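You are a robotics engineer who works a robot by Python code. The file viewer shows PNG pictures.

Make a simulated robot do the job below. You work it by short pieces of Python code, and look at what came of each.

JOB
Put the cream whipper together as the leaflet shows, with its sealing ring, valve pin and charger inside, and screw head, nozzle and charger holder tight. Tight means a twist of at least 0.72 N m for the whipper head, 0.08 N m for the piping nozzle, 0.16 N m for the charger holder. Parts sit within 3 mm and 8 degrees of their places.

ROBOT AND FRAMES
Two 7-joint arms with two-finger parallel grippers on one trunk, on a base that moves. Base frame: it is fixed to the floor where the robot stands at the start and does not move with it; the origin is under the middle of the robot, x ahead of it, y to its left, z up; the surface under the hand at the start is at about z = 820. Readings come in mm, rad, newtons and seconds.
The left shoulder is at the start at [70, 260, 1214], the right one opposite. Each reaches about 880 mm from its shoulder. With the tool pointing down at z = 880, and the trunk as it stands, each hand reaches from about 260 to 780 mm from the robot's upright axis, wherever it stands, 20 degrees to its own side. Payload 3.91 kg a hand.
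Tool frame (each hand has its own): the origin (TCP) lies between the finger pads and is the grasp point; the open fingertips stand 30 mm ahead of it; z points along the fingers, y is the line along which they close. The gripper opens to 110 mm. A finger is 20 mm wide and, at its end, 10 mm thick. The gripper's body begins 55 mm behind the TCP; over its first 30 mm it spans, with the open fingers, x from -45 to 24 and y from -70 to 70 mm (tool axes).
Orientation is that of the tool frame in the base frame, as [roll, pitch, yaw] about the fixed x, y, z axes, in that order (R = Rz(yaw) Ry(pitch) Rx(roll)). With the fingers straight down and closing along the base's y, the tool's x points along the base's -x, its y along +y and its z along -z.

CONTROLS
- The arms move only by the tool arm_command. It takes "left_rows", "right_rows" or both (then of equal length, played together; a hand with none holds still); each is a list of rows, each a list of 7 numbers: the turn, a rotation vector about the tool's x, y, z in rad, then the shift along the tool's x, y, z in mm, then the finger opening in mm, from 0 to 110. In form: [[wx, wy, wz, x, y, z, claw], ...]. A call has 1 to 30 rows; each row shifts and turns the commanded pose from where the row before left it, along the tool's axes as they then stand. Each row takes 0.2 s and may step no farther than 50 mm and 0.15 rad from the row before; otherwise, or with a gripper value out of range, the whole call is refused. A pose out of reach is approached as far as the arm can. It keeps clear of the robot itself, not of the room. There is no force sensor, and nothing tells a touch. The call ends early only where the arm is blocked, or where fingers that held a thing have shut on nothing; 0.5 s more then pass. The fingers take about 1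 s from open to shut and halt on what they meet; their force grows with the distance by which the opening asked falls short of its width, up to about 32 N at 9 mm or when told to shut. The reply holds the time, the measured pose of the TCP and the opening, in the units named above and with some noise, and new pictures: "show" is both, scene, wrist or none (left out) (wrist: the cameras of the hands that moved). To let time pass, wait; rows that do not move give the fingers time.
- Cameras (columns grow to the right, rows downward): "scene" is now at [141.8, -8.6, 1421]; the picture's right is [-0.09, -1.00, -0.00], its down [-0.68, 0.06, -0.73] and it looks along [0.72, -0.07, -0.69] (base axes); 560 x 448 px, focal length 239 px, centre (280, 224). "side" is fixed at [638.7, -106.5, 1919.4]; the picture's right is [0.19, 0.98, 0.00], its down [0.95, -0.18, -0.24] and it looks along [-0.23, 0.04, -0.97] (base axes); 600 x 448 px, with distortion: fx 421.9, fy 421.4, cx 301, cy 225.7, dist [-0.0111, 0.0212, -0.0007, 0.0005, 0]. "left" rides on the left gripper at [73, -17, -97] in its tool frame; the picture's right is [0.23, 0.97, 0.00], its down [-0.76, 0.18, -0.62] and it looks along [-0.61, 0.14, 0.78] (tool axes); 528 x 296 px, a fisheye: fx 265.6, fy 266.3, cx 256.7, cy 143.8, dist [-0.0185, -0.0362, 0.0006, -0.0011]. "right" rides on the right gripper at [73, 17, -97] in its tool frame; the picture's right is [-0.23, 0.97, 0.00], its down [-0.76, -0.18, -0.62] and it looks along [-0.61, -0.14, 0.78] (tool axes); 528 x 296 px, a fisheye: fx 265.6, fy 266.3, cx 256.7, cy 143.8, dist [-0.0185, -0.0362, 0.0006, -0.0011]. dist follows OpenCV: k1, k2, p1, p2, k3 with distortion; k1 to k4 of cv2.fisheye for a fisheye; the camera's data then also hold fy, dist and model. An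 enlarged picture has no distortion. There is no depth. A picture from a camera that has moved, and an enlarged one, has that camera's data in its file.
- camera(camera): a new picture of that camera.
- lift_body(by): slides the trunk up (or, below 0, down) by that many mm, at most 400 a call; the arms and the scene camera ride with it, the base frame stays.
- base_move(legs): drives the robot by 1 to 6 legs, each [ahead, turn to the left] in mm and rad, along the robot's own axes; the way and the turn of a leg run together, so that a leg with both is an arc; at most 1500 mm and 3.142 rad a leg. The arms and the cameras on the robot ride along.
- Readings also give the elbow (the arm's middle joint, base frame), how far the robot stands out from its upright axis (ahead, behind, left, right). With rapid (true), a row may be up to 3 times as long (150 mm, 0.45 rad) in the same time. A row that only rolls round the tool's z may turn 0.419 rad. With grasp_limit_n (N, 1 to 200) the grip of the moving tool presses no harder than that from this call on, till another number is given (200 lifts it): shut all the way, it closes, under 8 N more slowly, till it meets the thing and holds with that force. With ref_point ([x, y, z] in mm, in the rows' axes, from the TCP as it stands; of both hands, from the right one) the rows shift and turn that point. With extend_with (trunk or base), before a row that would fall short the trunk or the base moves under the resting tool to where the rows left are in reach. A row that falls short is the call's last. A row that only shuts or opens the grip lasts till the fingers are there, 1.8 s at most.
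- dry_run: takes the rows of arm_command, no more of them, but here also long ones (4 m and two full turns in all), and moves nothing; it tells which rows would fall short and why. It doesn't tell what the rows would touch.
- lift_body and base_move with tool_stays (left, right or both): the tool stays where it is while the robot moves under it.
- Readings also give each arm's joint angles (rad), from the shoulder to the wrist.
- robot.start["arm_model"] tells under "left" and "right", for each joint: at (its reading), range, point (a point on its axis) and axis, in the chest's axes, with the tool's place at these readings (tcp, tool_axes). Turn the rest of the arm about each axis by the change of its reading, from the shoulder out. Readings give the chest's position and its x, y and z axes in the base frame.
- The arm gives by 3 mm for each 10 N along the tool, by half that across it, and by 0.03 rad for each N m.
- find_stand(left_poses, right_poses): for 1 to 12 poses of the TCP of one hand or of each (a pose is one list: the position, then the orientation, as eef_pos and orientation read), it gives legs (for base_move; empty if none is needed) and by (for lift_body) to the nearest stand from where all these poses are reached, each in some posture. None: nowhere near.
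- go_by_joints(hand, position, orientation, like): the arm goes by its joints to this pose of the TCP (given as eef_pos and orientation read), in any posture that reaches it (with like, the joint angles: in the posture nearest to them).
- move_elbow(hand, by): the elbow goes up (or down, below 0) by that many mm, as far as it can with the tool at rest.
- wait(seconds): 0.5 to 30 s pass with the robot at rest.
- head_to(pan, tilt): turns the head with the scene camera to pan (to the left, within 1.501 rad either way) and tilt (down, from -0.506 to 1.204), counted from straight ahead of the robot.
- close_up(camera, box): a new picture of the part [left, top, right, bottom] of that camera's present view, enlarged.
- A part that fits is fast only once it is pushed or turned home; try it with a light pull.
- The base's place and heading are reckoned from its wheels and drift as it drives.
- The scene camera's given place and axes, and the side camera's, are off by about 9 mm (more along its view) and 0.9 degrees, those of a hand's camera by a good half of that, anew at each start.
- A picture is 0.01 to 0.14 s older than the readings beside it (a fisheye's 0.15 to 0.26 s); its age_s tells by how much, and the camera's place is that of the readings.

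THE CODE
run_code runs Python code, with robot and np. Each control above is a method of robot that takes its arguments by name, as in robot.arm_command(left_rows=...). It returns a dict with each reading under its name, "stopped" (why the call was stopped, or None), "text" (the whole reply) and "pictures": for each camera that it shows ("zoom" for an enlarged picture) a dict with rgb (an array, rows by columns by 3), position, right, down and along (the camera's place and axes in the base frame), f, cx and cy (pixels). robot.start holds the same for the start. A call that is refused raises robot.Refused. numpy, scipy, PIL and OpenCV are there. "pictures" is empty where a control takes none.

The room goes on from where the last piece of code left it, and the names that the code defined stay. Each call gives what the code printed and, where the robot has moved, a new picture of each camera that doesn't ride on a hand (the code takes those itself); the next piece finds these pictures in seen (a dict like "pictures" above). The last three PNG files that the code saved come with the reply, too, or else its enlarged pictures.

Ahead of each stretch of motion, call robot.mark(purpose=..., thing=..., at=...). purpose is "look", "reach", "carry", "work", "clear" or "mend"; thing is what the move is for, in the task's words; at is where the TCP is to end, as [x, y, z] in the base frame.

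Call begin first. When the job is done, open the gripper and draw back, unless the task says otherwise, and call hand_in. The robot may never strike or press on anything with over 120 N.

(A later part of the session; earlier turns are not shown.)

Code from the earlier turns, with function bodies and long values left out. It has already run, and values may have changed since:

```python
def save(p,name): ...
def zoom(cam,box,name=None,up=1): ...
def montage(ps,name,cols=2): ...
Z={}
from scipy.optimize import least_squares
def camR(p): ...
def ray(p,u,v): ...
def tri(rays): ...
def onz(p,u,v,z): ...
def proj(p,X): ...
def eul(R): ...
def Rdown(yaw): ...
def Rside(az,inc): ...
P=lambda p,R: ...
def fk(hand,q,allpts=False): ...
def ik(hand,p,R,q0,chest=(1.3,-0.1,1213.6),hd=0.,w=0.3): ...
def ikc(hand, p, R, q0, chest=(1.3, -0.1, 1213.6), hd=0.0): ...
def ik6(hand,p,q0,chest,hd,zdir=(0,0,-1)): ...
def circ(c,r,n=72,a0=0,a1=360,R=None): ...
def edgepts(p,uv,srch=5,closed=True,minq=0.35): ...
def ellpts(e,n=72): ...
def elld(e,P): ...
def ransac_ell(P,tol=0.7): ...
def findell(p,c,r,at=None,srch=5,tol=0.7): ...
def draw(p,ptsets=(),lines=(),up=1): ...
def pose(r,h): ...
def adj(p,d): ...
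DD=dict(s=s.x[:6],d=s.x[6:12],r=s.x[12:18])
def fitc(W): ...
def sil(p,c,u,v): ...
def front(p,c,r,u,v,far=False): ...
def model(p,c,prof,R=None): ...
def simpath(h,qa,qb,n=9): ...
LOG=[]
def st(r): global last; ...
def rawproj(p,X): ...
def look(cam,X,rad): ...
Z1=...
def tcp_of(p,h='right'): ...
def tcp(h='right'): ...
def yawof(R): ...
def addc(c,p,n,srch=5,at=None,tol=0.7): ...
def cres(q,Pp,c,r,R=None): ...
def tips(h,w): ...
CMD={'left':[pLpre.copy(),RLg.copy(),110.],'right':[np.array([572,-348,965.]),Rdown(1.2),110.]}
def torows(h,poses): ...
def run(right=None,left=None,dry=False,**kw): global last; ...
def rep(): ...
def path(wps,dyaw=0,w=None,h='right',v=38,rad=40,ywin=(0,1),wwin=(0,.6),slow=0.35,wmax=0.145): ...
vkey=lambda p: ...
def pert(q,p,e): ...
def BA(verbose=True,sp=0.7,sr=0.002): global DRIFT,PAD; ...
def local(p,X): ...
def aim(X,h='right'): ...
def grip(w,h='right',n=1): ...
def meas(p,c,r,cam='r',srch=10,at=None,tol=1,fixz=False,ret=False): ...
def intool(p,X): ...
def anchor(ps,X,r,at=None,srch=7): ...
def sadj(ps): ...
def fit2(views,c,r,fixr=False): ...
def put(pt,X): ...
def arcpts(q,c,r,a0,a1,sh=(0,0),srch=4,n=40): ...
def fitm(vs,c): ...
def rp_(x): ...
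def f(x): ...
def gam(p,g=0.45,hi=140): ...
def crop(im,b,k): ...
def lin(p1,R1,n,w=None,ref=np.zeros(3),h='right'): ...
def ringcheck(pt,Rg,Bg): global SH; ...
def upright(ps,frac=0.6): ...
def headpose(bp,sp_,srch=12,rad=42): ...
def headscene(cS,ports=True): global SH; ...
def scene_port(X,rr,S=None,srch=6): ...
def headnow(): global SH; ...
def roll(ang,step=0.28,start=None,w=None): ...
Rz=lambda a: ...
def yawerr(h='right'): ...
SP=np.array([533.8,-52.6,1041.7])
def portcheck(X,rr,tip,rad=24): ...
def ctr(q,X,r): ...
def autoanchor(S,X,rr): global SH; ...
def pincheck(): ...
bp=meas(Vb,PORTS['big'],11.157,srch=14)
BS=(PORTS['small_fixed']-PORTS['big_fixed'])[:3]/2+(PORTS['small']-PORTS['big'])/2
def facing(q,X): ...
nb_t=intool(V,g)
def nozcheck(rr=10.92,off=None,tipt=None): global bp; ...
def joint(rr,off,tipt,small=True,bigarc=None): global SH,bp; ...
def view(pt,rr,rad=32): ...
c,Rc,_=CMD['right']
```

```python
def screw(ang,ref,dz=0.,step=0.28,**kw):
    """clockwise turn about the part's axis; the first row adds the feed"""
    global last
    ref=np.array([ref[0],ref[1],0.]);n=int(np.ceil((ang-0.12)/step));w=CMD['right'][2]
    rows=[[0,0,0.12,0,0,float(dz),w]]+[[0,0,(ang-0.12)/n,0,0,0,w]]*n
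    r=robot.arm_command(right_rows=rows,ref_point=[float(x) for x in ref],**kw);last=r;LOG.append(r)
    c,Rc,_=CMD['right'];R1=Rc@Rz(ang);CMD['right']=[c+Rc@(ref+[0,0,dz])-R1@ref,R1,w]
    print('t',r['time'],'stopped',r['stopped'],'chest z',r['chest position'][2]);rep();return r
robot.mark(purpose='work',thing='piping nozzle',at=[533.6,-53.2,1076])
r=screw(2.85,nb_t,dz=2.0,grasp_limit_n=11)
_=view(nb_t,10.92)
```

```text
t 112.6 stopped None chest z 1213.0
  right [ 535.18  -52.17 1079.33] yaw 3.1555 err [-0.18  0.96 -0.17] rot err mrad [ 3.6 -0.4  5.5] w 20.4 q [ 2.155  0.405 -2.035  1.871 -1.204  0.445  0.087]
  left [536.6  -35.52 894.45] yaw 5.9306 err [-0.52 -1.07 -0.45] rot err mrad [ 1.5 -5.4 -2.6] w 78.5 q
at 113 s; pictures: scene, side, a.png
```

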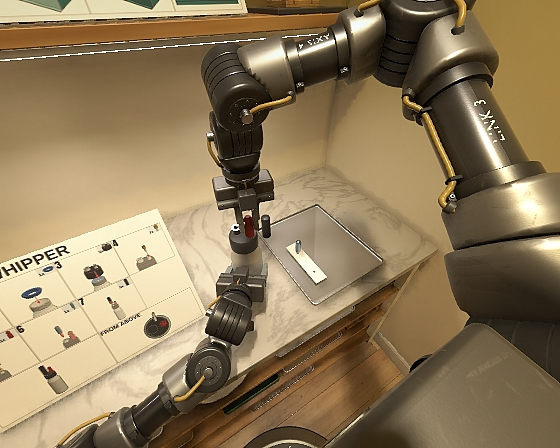

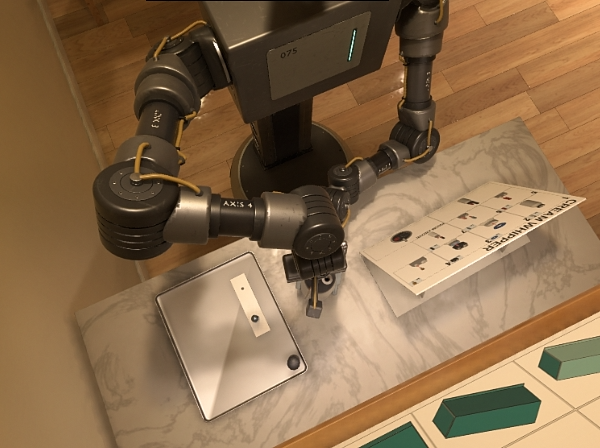

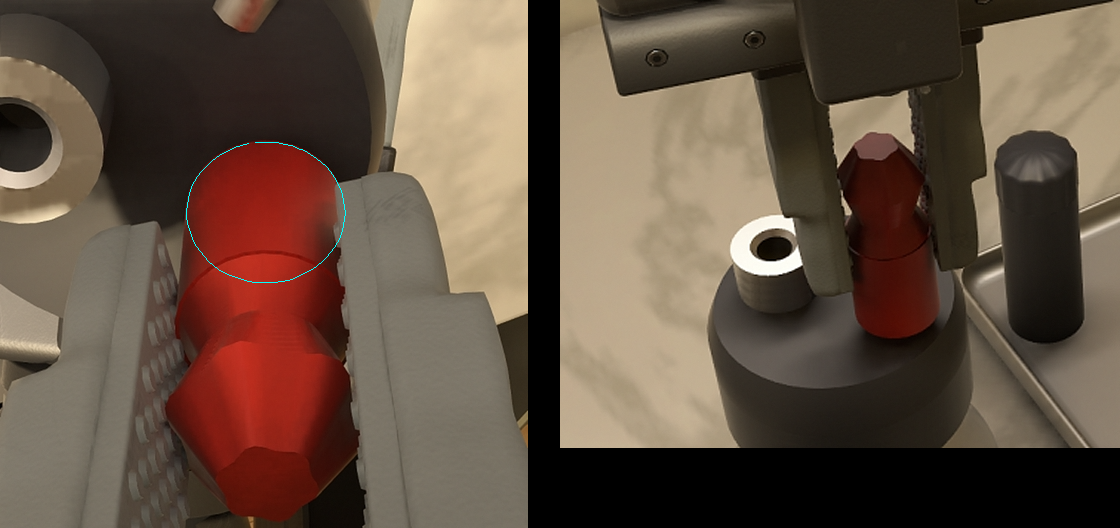

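```python
r=screw(1.35,nb_t,dz=2.6)
V1_,S1_=view(nb_t,10.92)
if yawerr('left')>-0.0065:
    r=screw(1.38,nb_t,dz=0.5)
V2_,S2_=view(nb_t,10.92)
montage([V1_,S1_,V2_,S2_],'a.png')
```

```text
t 114.3 stopped None chest z 1212.4
  right [ 533.7   -53.69 1078.57] yaw 1.8039 err [-0.33  1.18  1.67] rot err mrad [ 6.2 -7.6  3.9] w 20.5 q [ 2.143  0.415 -2.009  1.881 -1.229  0.431  1.442]
  left [536.39 -34.53 894.26] yaw 5.931 err [-0.73 -0.08 -0.64] rot err mrad [-0.2 -6.  -2.2] w 78.5 q 
t 116.0 stopped None chest z 1212.1
  right [ 532.    -53.81 1078.61] yaw 0.4234 err [-0.03  0.12  2.21] rot err mrad [ 0.7 -4.   3.4] w 20.4 q [ 2.114  0.422 -1.957  1.878 -1.278  0.421  2.819]
  left [536.42 -34.5  894.17] yaw 5.9305 err [-0.7  -0.05 -0.72] rot err mrad [-0.1 -4.4 -2.7] w 78.5 q
at 116 s; pictures: scene, side, a.png
```

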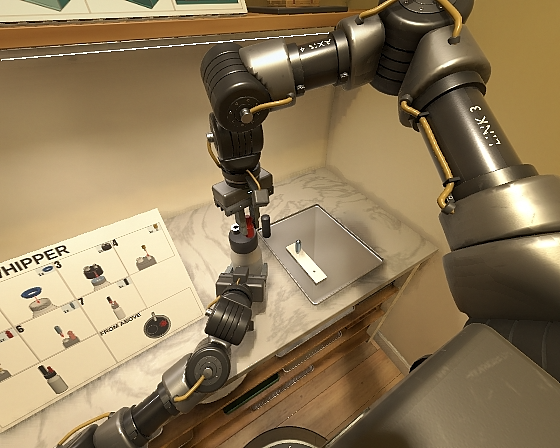

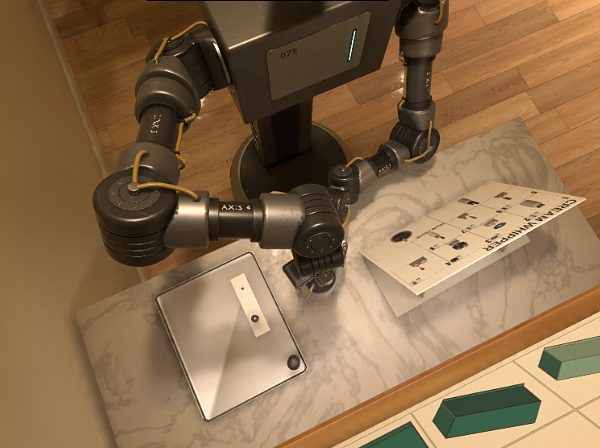

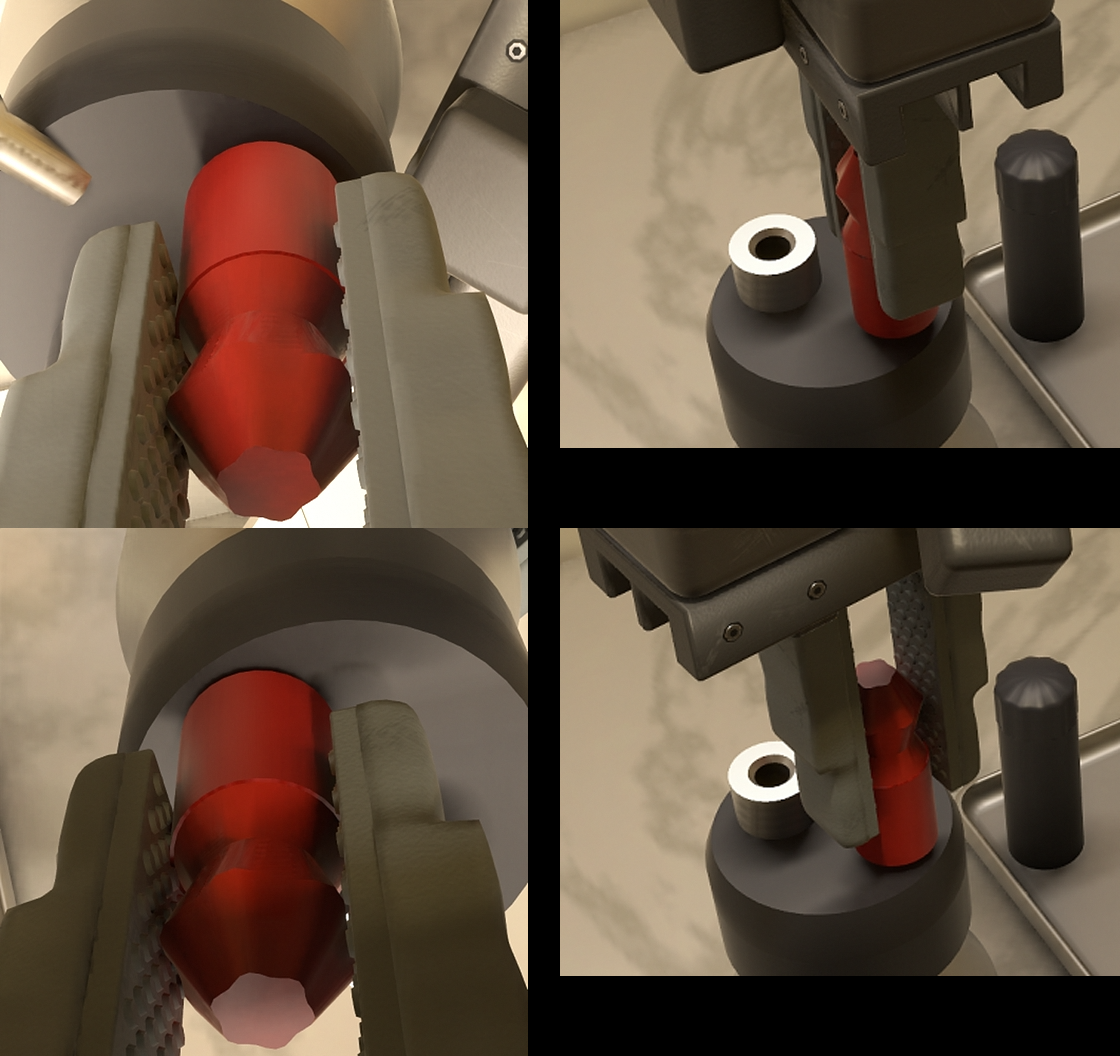

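```python
c,Rc,_=CMD['right'];cN=c+Rc@[nb_t[0],nb_t[1],0]+[0,0,2.2]
ps=[(c,Rc,34.),(cN,Rc@Rz(-0.14),34.)];ps+=roll(-5.236+0.14,step=0.417,start=ps[-1])
r=run(ps)
def nozpos(z=47.0):
    t,R=tcp();g=t+R@[0,0,z];V=look('right',g+[0,0,15],32);S=look('scene',SP+[0,10,20],55);q=adj(V,DD['r']);Vb=look('right',bp,22)
    b_=meas(Vb,bp,11.157,srch=18);autoanchor(S,b_,11.157);q2=sadj(S)
    for sr in(8,2):
        a=arcpts(q,g,10.92,facing(q,g)-65,facing(q,g)+70,srch=sr);b=arcpts(q2,g,10.92,facing(q2,g)-70,facing(q2,g)+70,srch=min(sr,5));g=fitm([(q,a,10.92,0),(q2,b,10.92,0)],g)
    cc,rr=fitc(np.array([onz(q,u,v,t[2]-z) for u,v in a]))
    ax=b_+BS;s=least_squares(lambda x:cres(q2,b,np.array([ax[0],ax[1]+x[1],x[0]]),10.92),[g[2],0])
    print('in tool',intool(V,g).round(2),'at fixed z',intool(V,np.r_[cc,t[2]-z]).round(2),'gap to head',round(s.x[0]-(b_[2]-13.9),2))
    montage([draw(q,[a]),draw(q2,[b])],'a.png');return intool(V,g)
g_t=nozpos()
```

```text
t 119.8 rows 15 stopped None chest z 1212.6
  right [ 532.84  -51.81 1077.4 ] yaw 5.6634 err [-0.77  1.38 -1.2 ] rot err mrad [-0.7 -1.3  7.4] w 34.8 q [ 2.253  0.354 -2.203  1.897 -1.028  0.489 -2.372]
  left [537.95 -35.42 894.79] yaw 5.9315 err [ 0.83 -0.97 -0.1 ] rot err mrad [ 1.5 -0.7 -1.7] w 78.5 q 
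   fit [ 556.64  -23.97 1040.3 ] n 82 rms 0.27
   SH [0.51 2.43 0.48] 0.46
   fitm [ 534.5   -51.53 1030.15] 2.11
   fitm [ 534.69  -51.52 1029.91] 0.57
in tool [-1.28  1.3  47.49] at fixed z [-2.13  0.76 47.  ] gap to head 3.14
at 120 s; pictures: scene, side, a.png
```

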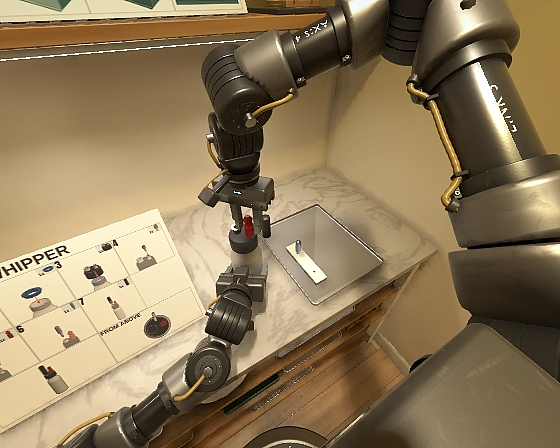

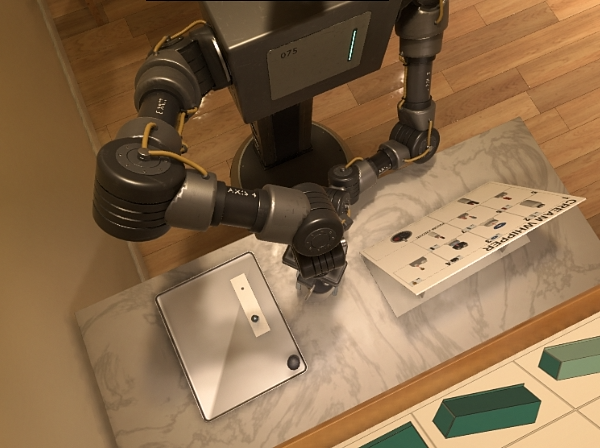

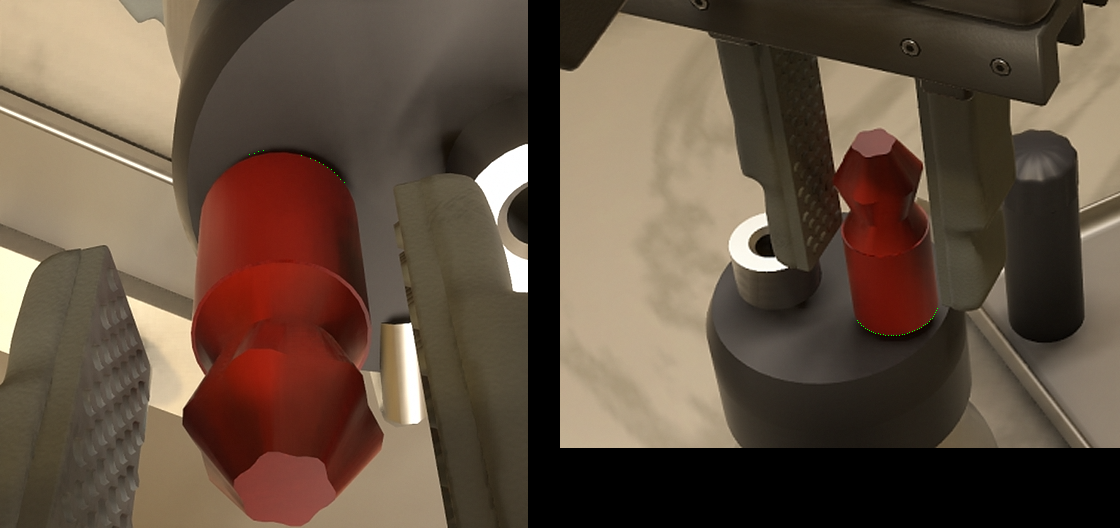

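```python
c,Rc,_=CMD['right'];c=c+[1.2,0.3,0.3]
r=run([(c,Rc,28.),(c,Rc,0.)])
g_t=nozpos();Vs=[view(g_t,10.92)[0]]
for k in range(3):
    r=screw(1.72,[0,0],dz=(1.2 if k==0 else 0.45));V_,S_=view(g_t,10.92);Vs.append(V_)
    if r['stopped'] or yawerr('left')<-0.006: break
montage(Vs+[S_],'a.png',3)
```

```text
t 121.2 rows 2 stopped None chest z 1212.6
  right [ 533.39  -53.5  1079.75] yaw 5.6568 err [-1.42 -0.62  0.85] rot err mrad [-1.4 -1.5  0.8] w 21.3 q [ 2.253  0.353 -2.204  1.888 -1.03   0.492 -2.372]
  left [537.94 -35.44 894.8 ] yaw 5.9314 err [ 0.82 -0.98 -0.09] rot err mrad [ 1.7 -0.8 -1.8] w 78.5 q 
   fit [ 555.59  -26.55 1042.12] n 120 rms 0.22
   SH [ 0.92 -0.08  0.99] 0.37
   fitm [ 533.98  -53.94 1031.51] 0.15
   fitm [ 533.98  -53.94 1031.51] 0.15
in tool [-0.63  0.   48.24] at fixed z [-0.01  0.14 47.  ] gap to head 3.3
t 123.1 stopped None chest z 1213.9
  right [ 532.73  -52.13 1079.47] yaw 3.9399 err [-2.08  0.76  1.77] rot err mrad [-0.6 -2.5  3.9] w 21.3 q [ 2.162  0.4   -2.042  1.874 -1.199  0.447 -0.691]
  left [537.52 -35.68 895.11] yaw 5.9302 err [ 0.4  -1.23  0.22] rot err mrad [ 1.9 -4.4 -3. ] w 78.5 q 
t 124.9 stopped None chest z 1214.8
  right [ 533.93  -53.73 1078.12] yaw 2.2153 err [-0.88 -0.85  0.87] rot err mrad [ 4.3  0.6 -0.7] w 20.9 q [ 2.143  0.41  -2.018  1.873 -1.218  0.436  1.028]
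  left [537.73 -35.31 894.2 ] yaw 5.93 err [ 0.61 -0.86 -0.7 ] rot err mrad [ 2.1 -0.  -3.2] w 78.5 q 
t 126.8 stopped None chest z 1214.9
  right [ 534.71  -53.37 1077.23] yaw 0.495 err [-0.09 -0.49  0.43] rot err mrad [-3.3 -1.3 -1. ] w 20.8 q [ 2.128  0.412 -1.991  1.868 -1.25   0.431  2.738]
  left [537.76 -35.3  894.15] yaw 5.9301 err [ 0.64 -0.85 -0.74] rot err mrad [ 2.3  1.2 -3.1] w 78.5 q
at 127 s; pictures: scene, side, a.png
```

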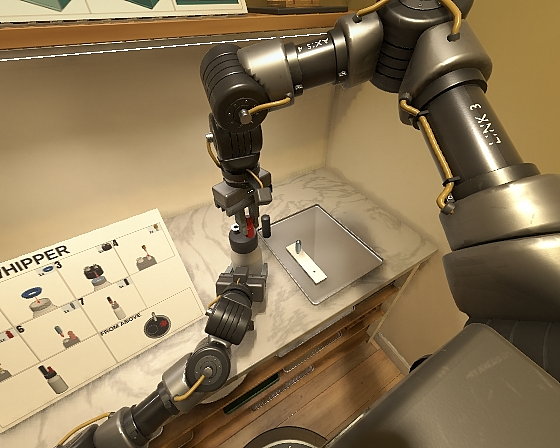

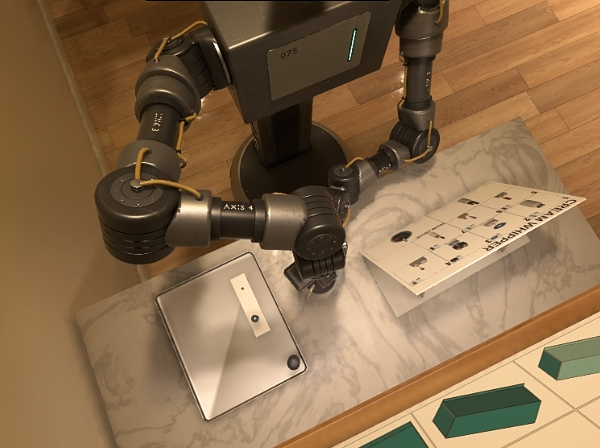

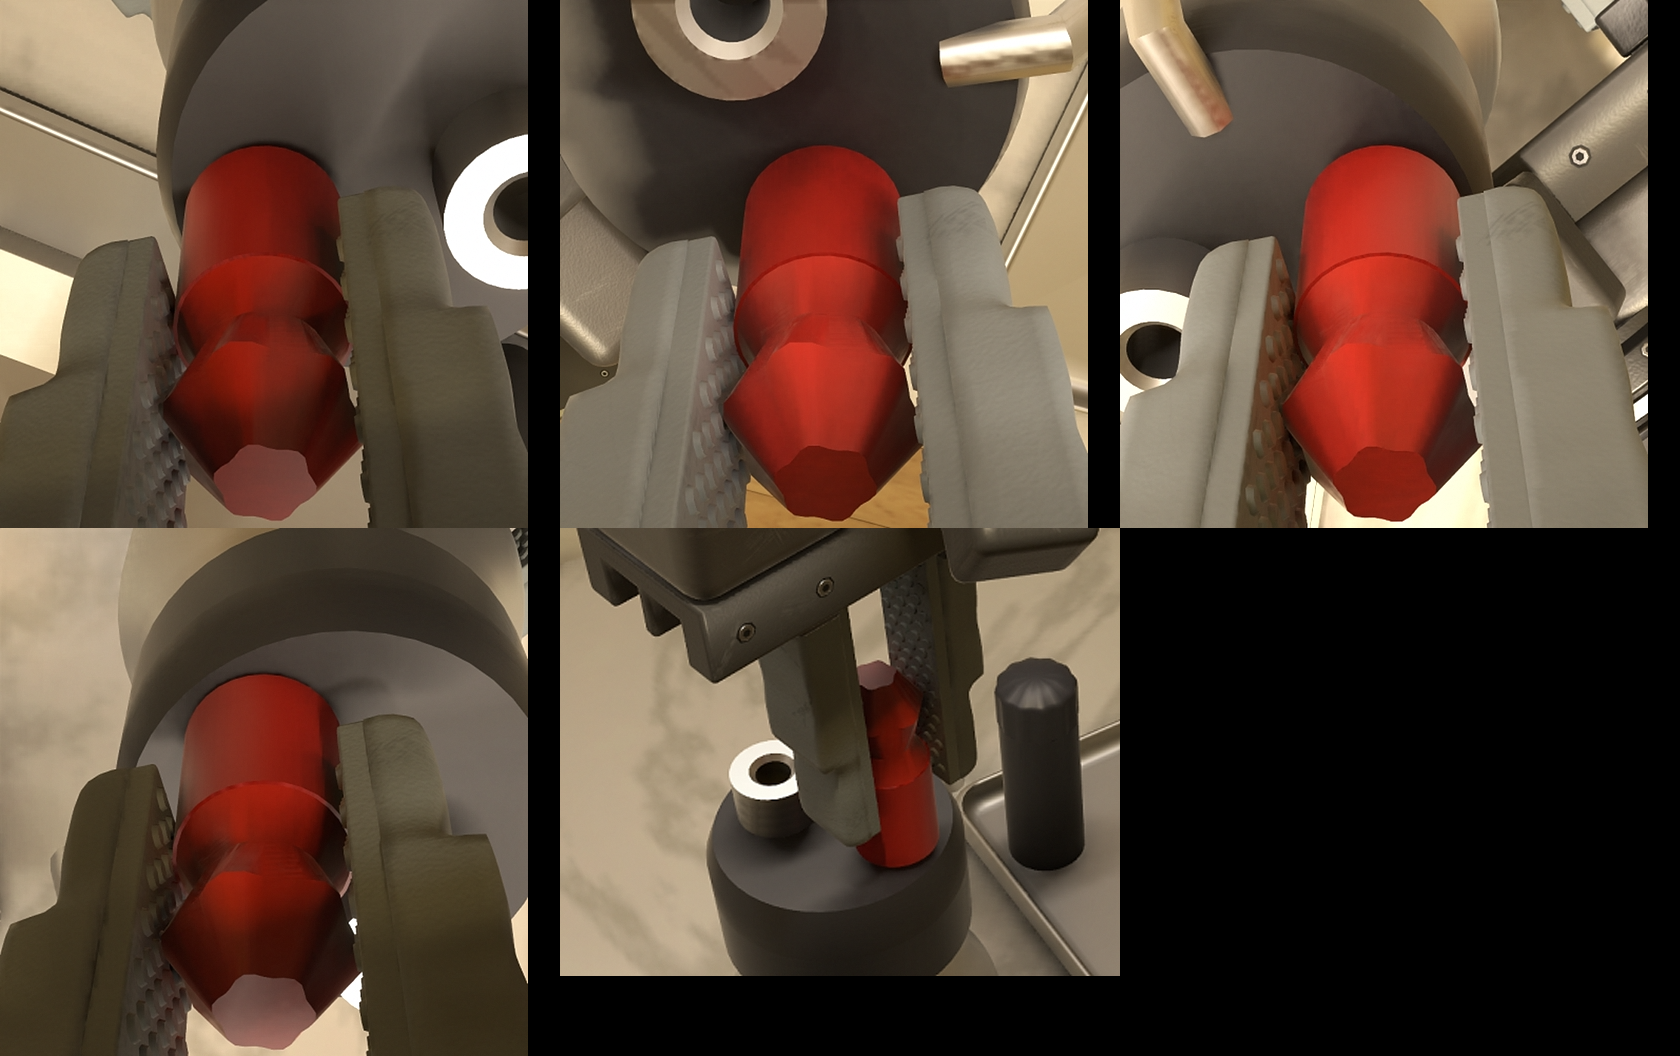

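```python
c,Rc,_=CMD['right'];cN=c+[-0.4,0,1.3]
ps=[(c,Rc,34.),(cN,Rc@Rz(-0.14),34.)];ps+=roll(-5.236+0.14,step=0.417,start=ps[-1])
r=run(ps)
g_t=nozpos(48)
```

```text
t 130.5 rows 15 stopped None chest z 1215.1
  right [ 533.76  -53.5  1078.52] yaw 5.7408 err [-0.65 -0.62  0.42] rot err mrad [-0.6 -3.5  8.8] w 34.2 q [ 2.243  0.36  -2.189  1.894 -1.042  0.482 -2.454]
  left [537.77 -35.3  894.21] yaw 5.9309 err [ 0.65 -0.85 -0.69] rot err mrad [ 2.2  0.8 -2.3] w 78.5 q 
   fit [ 555.59  -25.66 1042.84] n 71 rms 0.19
   SH [1.26 0.8  1.34] 0.51
   fitm [ 535.19  -53.89 1030.  ] 1.41
   fitm [ 535.19  -53.93 1030.  ] 0.53
in tool [-1.29  0.31 48.53] at fixed z [-1.05  0.36 48.  ] gap to head 2.12
at 131 s; pictures: scene, side, a.png
```

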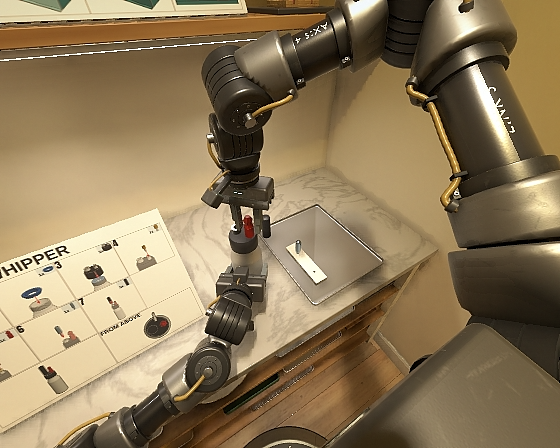

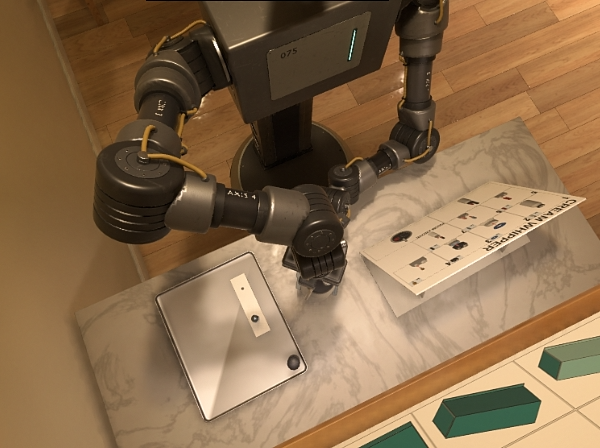

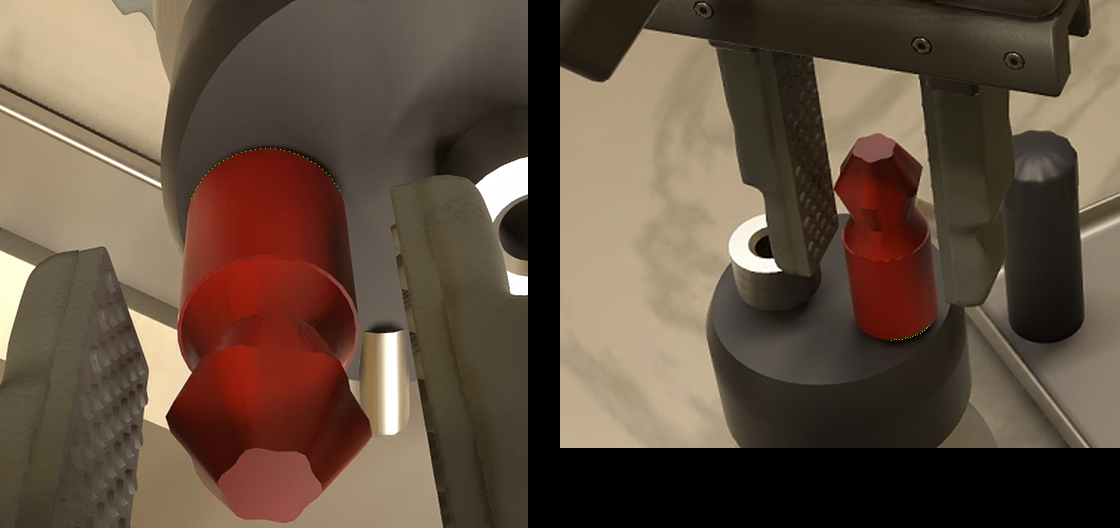

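```python
c,Rc,_=CMD['right'];c=c+[0.8,-0.2,0]
r=run([(c,Rc,28.),(c,Rc,0.)])
g_t=nozpos(48.5);Vs=[view(g_t,10.92)[0]]
for k in range(3):
    r=screw(1.745,[0,0],dz=(1.0 if k==0 else 0.4));V_,S_=view(g_t,10.92);Vs.append(V_)
    if r['stopped'] or yawerr('left')<-0.0055: break
montage(Vs+[S_],'a.png',3)
```

```text
t 132.0 rows 2 stopped None chest z 1215.1
  right [ 534.78  -52.84 1078.84] yaw 5.7323 err [-0.42  0.24  0.74] rot err mrad [ 0.5 -3.1  0.3] w 21.5 q [ 2.241  0.36  -2.19   1.888 -1.044  0.483 -2.452]
  left [537.75 -35.33 894.18] yaw 5.9307 err [ 0.63 -0.88 -0.71] rot err mrad [ 2.4  0.1 -2.5] w 78.5 q 
   fit [ 556.3   -25.33 1042.48] n 120 rms 0.19
   SH [1.52 1.11 1.61] 0.36
   fitm [ 534.79  -52.75 1030.49] 0.15
   fitm [ 534.79  -52.74 1030.49] 0.16
in tool [ 0.16 -0.02 48.34] at fixed z [ 0.05 -0.04 48.5 ] gap to head 2.04
t 133.9 stopped None chest z 1214.1
  right [ 534.68  -53.37 1078.14] yaw 3.9869 err [-0.52 -0.29  1.04] rot err mrad [-2.8 -1.4 -0.1] w 21.5 q [ 2.149  0.403 -2.03   1.871 -1.211  0.44  -0.744]
  left [537.75 -35.31 894.11] yaw 5.93 err [ 0.63 -0.86 -0.78] rot err mrad [ 2.2  0.7 -3.1] w 78.5 q 
t 135.6 stopped None chest z 1213.8
  right [ 534.66  -52.16 1078.11] yaw 2.244 err [-0.54  0.92  1.41] rot err mrad [ 0.8 -1.3  2. ] w 21.5 q [ 2.135  0.408 -2.005  1.869 -1.236  0.431  0.997]
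  left [537.72 -35.35 894.18] yaw 5.9305 err [ 0.6  -0.89 -0.71] rot err mrad [ 2.  -0.7 -2.6] w 78.5 q 
t 137.4 stopped None chest z 1213.5
  right [ 535.31  -52.14 1076.77] yaw 0.4932 err [0.11 0.94 0.47] rot err mrad [-2.6 -3.  -3.8] w 21.5 q [ 2.122  0.412 -1.981  1.866 -1.26   0.428  2.74 ]
  left [537.1  -35.54 894.18] yaw 5.9311 err [-0.02 -1.09 -0.71] rot err mrad [ 0.4 -2.1 -2.1] w 78.5 q
at 137 s; pictures: scene, side, a.png
```

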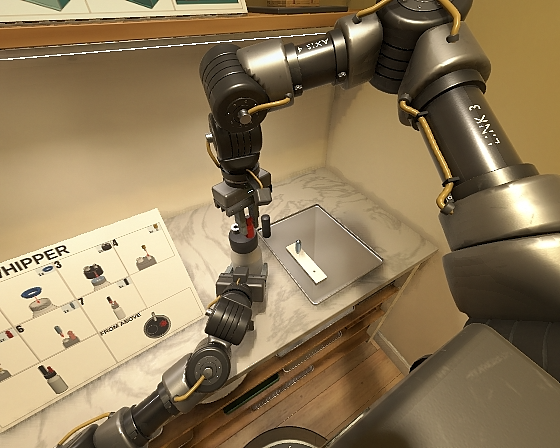

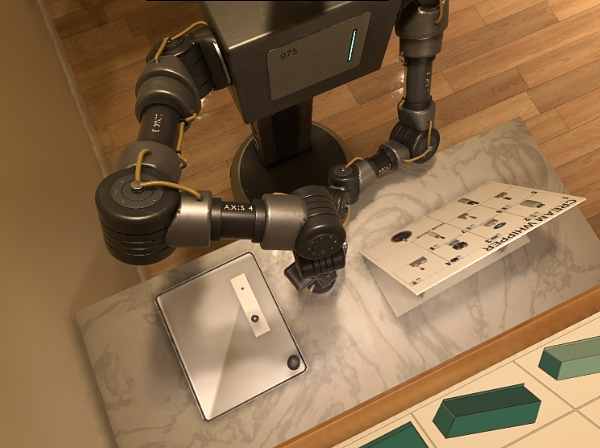

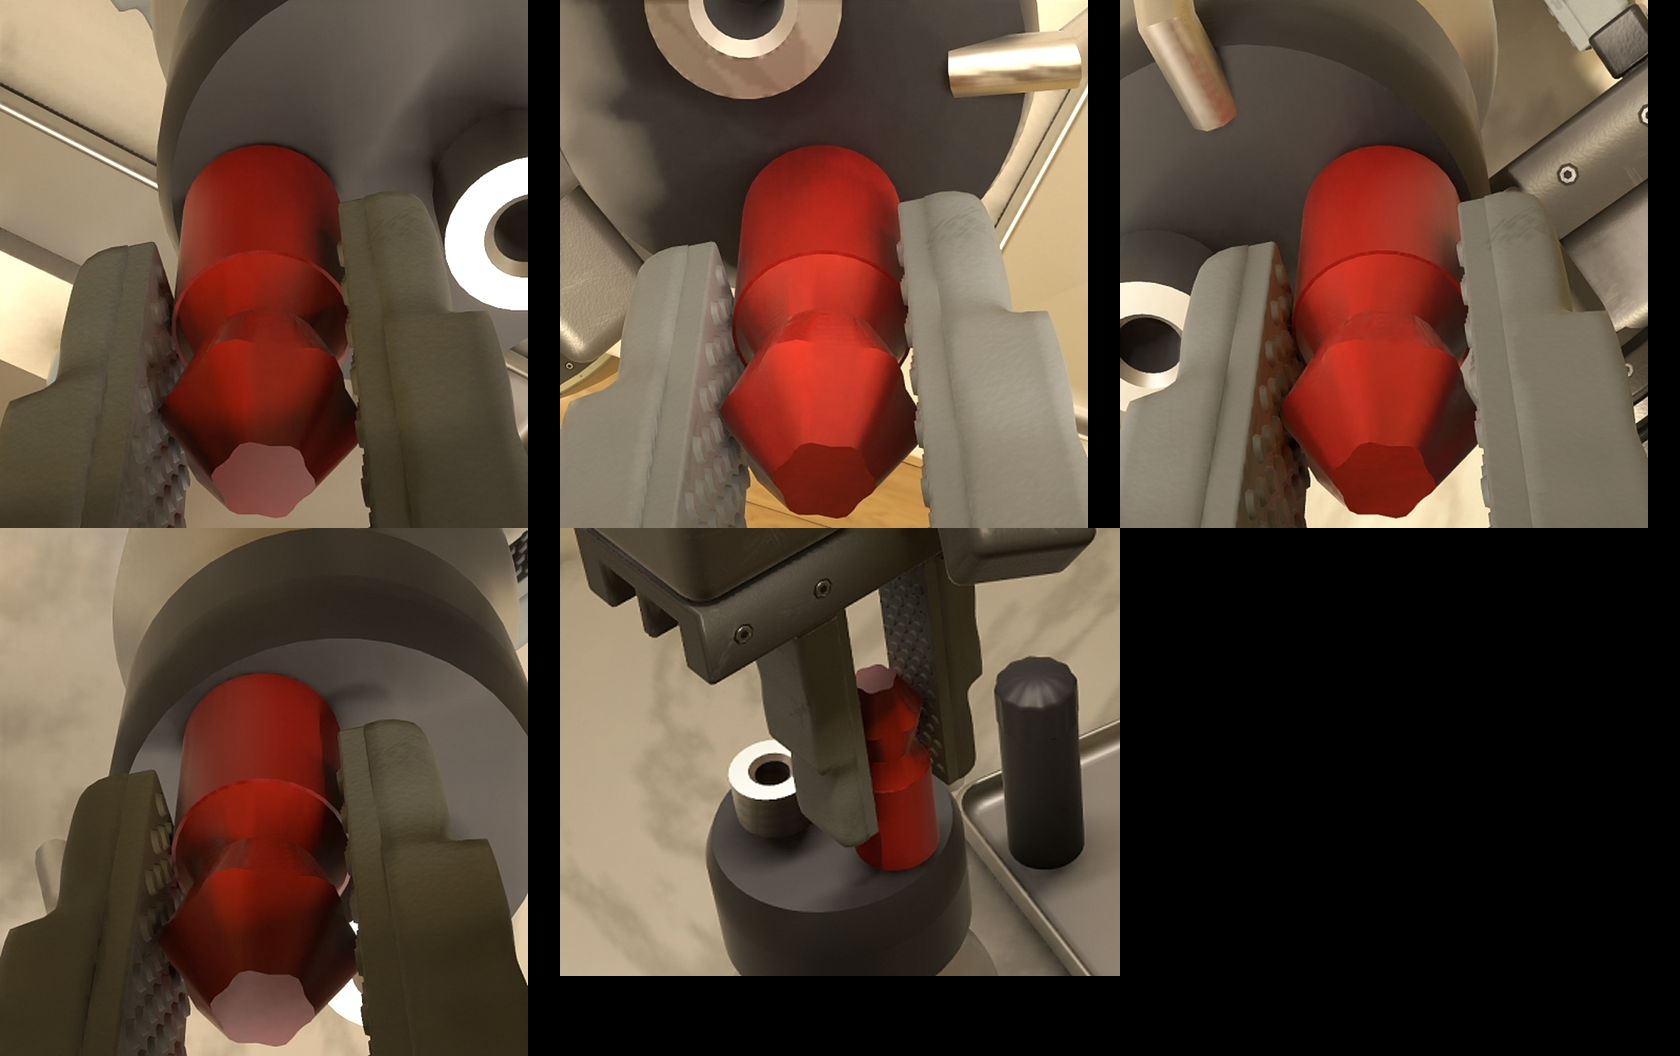

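```python
c,Rc,_=CMD['right'];cN=c+[0,0,0.8]
ps=[(c,Rc,34.),(cN,Rc@Rz(-0.14),34.)];ps+=roll(-5.236+0.14,step=0.417,start=ps[-1]);ps+=[(cN,ps[-1][1],34.),(cN,ps[-1][1],0.)]
r=run(ps)
g_t=nozpos(48.5);Vs=[view(g_t,10.92)[0]];y0=yawerr('left')
for k in range(7):
    r=screw(0.74,[0,0],dz=(0.7 if k==0 else 0.15),step=0.22);V_,S_=view(g_t,10.92);Vs.append(V_)
    if r['stopped'] or yawerr('left')<-0.0046: break
montage([Vs[0]]+Vs[-2:]+[S_],'a.png',2)
```

```text
t 142.7 rows 17 stopped None chest z 1213.9
  right [ 536.09  -52.12 1076.87] yaw 5.7404 err [ 0.88  0.96 -0.23] rot err mrad [ 1.5 -0.9  7.4] w 20.8 q [ 2.26   0.346 -2.229  1.892 -1.     0.494 -2.447]
  left [537.71 -34.72 894.87] yaw 5.9304 err [ 0.59 -0.27 -0.03] rot err mrad [ 0.7 -1.2 -2.8] w 78.5 q 
   fit [ 557.82  -24.72 1041.67] n 120 rms 0.21
   SH [1.75 1.73 1.85] 0.44
   fitm [ 536.47  -52.3  1028.17] 0.16
   fitm [ 536.48  -52.31 1028.16] 0.15
in tool [-0.43 -0.04 48.71] at fixed z [-0.37 -0.03 48.5 ] gap to head 0.69
t 143.9 stopped None chest z 1213.9
  right [ 534.74  -52.93 1076.2 ] yaw 4.9955 err [-0.47  0.16 -0.2 ] rot err mrad [-1.3  0.4  2.5] w 20.6 q [ 2.211  0.374 -2.14   1.881 -1.096  0.471 -1.728]
  left [537.7  -34.76 894.88] yaw 5.9301 err [ 0.58 -0.31 -0.01] rot err mrad [ 0.5 -1.2 -3.1] w 78.5 q 
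t 145.1 stopped None chest z 1214.9
  right [ 534.95  -52.56 1076.53] yaw 4.2549 err [-0.26  0.52  0.28] rot err mrad [-0.9  1.6  1.9] w 20.6 q [ 2.173  0.393 -2.075  1.876 -1.164  0.45  -1.   ]
  left [537.7  -34.75 894.89] yaw 5.9302 err [ 0.58 -0.3  -0.  ] rot err mrad [ 0.5 -1.3 -3. ] w 78.5 q 
t 146.3 stopped None chest z 1213.5
  right [ 534.02  -53.45 1076.07] yaw 3.5098 err [-1.19 -0.37 -0.03] rot err mrad [ 2.  -0.1 -3.2] w 20.6 q [ 2.136  0.412 -2.009  1.869 -1.23   0.433 -0.272]
  left [537.7  -34.81 894.84] yaw 5.9299 err [ 0.58 -0.36 -0.05] rot err mrad [ 1.5 -1.1 -3.3] w 78.5 q 
t 147.5 stopped None chest z 1214.0
  right [ 534.1   -54.33 1077.37] yaw 2.7764 err [-1.11 -1.25  1.42] rot err mrad [ 3.2 -1.1  3.4] w 20.8 q [ 2.136  0.408 -2.011  1.871 -1.229  0.431  0.466]
  left [537.63 -36.39 895.46] yaw 5.9272 err [ 0.51 -1.94  0.57] rot err mrad [ 0.1 -1.  -6. ] w 78.5 q
at 148 s; pictures: scene, side, a.png
```

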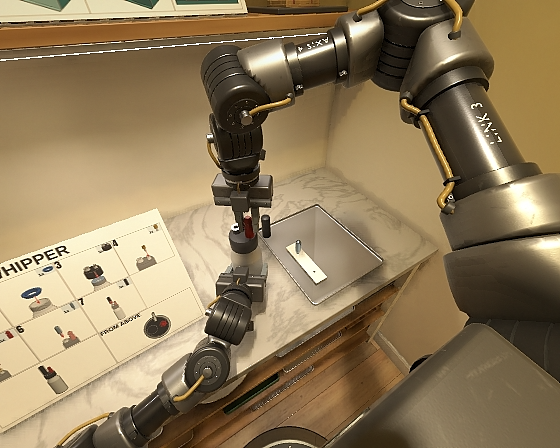

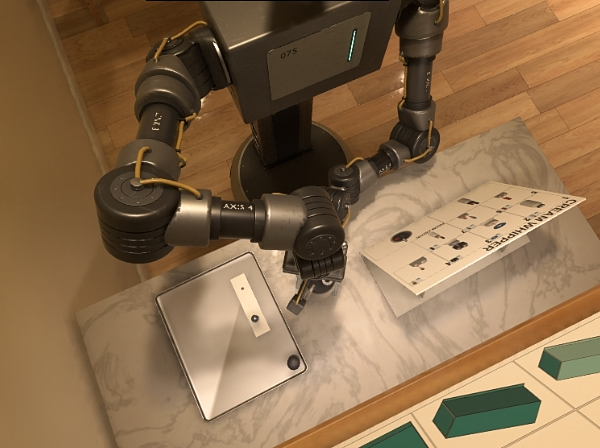

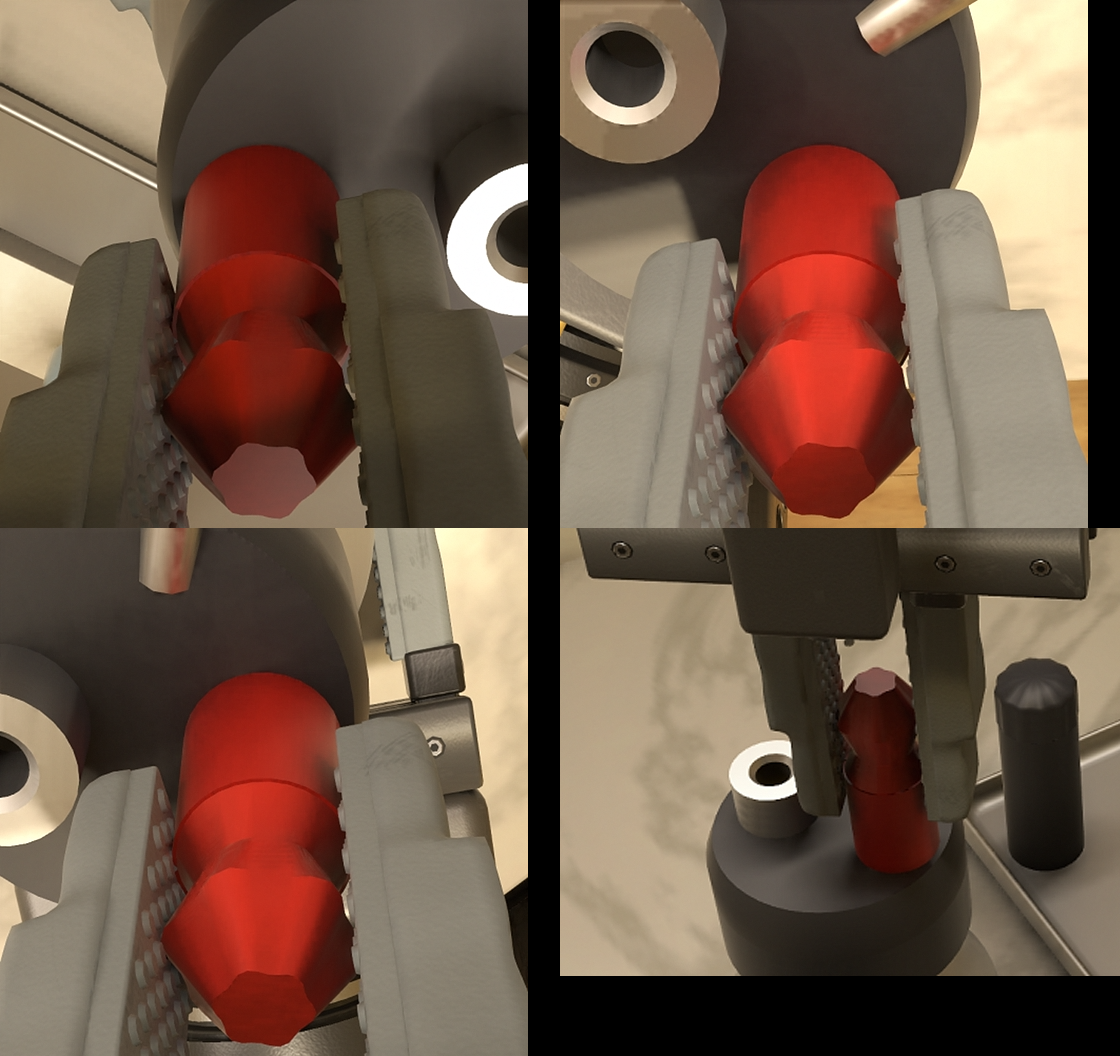

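```python
Vs=[V_]
for k in range(3):
    r=run(roll(0.08,step=0.04),grasp_limit_n=22);V_,S_=view(g_t,10.92);Vs.append(V_)
    if yawerr('left')<-0.0085: break
montage(Vs+[S_],'a.png',3)
```

```text
t 148.2 rows 2 stopped None chest z 1214.0
  right [ 534.13  -53.21 1076.32] yaw 2.7062 err [-1.07 -0.13  0.37] rot err mrad [ 1.9  0.6 13.2] w 20.4 q [ 2.131  0.41  -2.002  1.869 -1.237  0.429  0.532]
  left [536.58 -35.85 894.64] yaw 5.925 err [-0.54 -1.4  -0.25] rot err mrad [ 0.6 -0.9 -8.2] w 78.5 q 
t 149.4 rows 2 stopped None chest z 1214.4
  right [ 534.2   -52.78 1077.3 ] yaw 2.6243 err [-1.    0.3   1.35] rot err mrad [ 0.4 -2.3 11.3] w 20.8 q [ 2.136  0.408 -2.011  1.873 -1.229  0.429  0.618]
  left [538.12 -35.39 894.46] yaw 5.9238 err [ 1.   -0.94 -0.44] rot err mrad [ 0.5 -1.9 -9.4] w 78.5 q
at 149 s; pictures: scene, side, a.png
```

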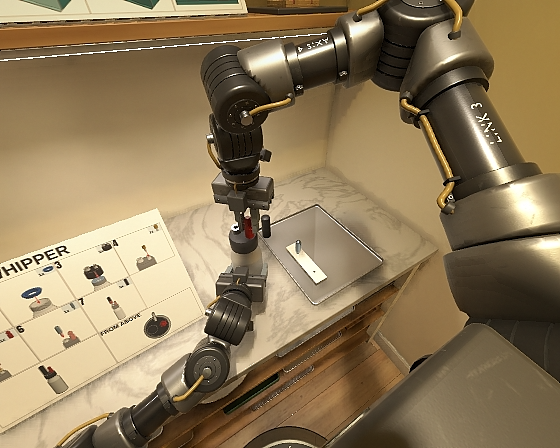

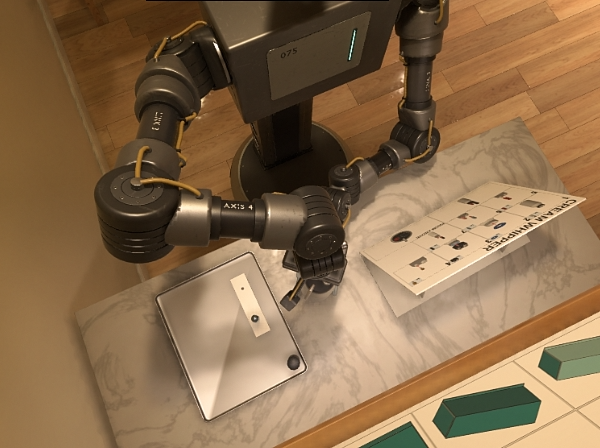

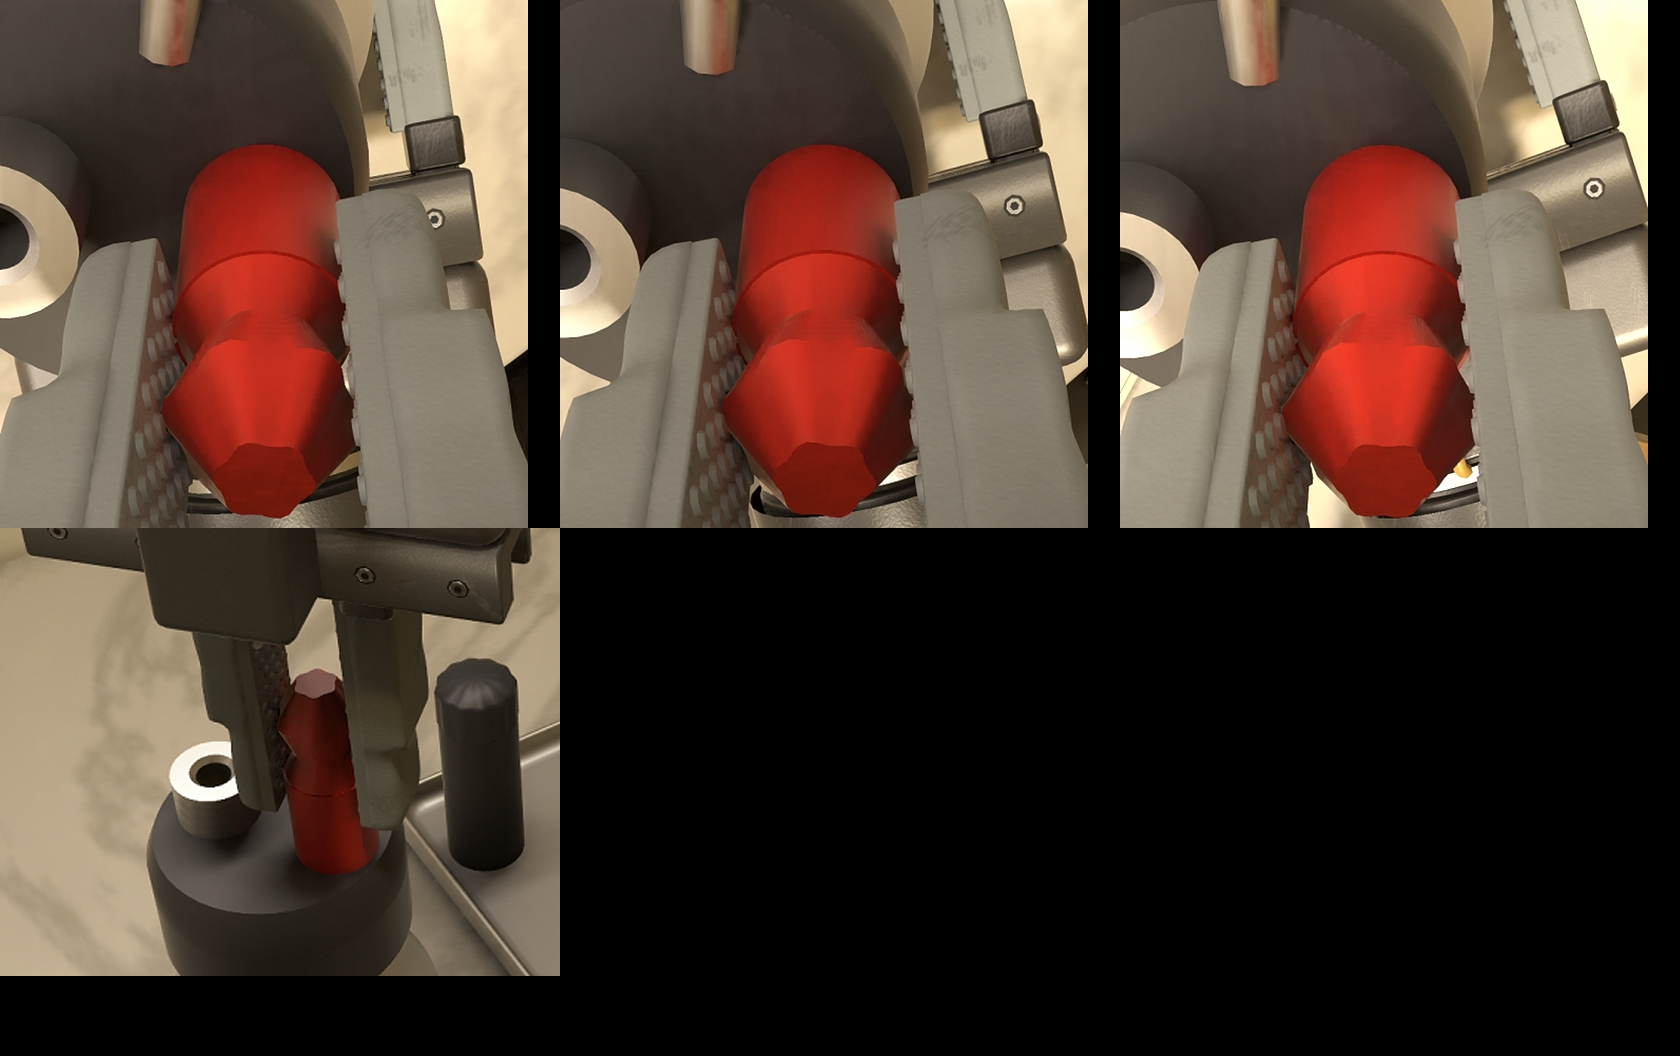

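```python
q2=adj(Z1['charger'],DD['s']);qd=adj(Z['d_pin'],DD['d'])
G=np.array([598.4,-203.4,892.6])
robot.mark(purpose='clear',thing='piping nozzle',at=[535,-53,1130])
r=run(grip(38));cN=CMD['right'][0].copy()
robot.mark(purpose='reach',thing='charger',at=[598.4,-203.4,893])
c,Rc,_=CMD['right']
ps=path([c+[0,0,80],[590,-180,1090],[G[0],G[1],1010],[G[0],G[1],935]],dyaw=3.5-yawof(Rc),v=45,rad=35,ywin=(0.12,0.92),w=38)
print([p.round() for p,_,w in ps])
r=run(ps)
V=look('right',G-[0,0,25],30);S=look('scene',G-[0,0,20],60);q=adj(V,DD['r']);q2=adj(S,DD['s'])
prof=[(8.6,884),(8.6,848),(4.5,836)]
montage([draw(q,lines=model(q,G,prof)),draw(q2,lines=model(q2,G,prof)),look('left',G-[0,0,30],45),look('scene',SP+[0,10,10],50)],'a.png')
```

```text
t 150.0 rows 1 stopped None chest z 1214.4
  right [ 534.24  -53.26 1075.38] yaw 2.6153 err [-0.96 -0.18 -0.57] rot err mrad [-0.3 -0.   2.3] w 37.3 q [ 2.136  0.408 -2.011  1.873 -1.229  0.429  0.627]
  left [537.31 -34.99 895.52] yaw 5.9299 err [ 0.18 -0.54  0.63] rot err mrad [ 0.8 -0.8 -3.3] w 78.5 q 
[array([ 535.,  -53., 1097.]), array([ 536.,  -55., 1134.]), array([ 550.,  -87., 1138.]), array([ 565., -122., 1120.]), array([ 580., -156., 1102.]), array([ 591., -183., 1073.]), array([ 596., -196., 1033.]), array([ 598., -203.,  991.]), array([ 598., -203.,  955.]), array([ 598., -203.,  935.])]
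t 153.1 rows 10 stopped None chest z 1212.3
  right [ 599.18 -202.9   936.64] yaw 3.4975 err [0.78 0.5  1.64] rot err mrad [-3.9  0.1 -2.5] w 37.3 q [ 1.908  0.698 -2.213  1.74  -1.117  0.18  -0.675]
  left [537.2  -34.85 895.56] yaw 5.9302 err [ 0.08 -0.4   0.67] rot err mrad [ 0.8 -1.1 -3. ] w 78.5 q
at 153 s; pictures: scene, side, a.png
```

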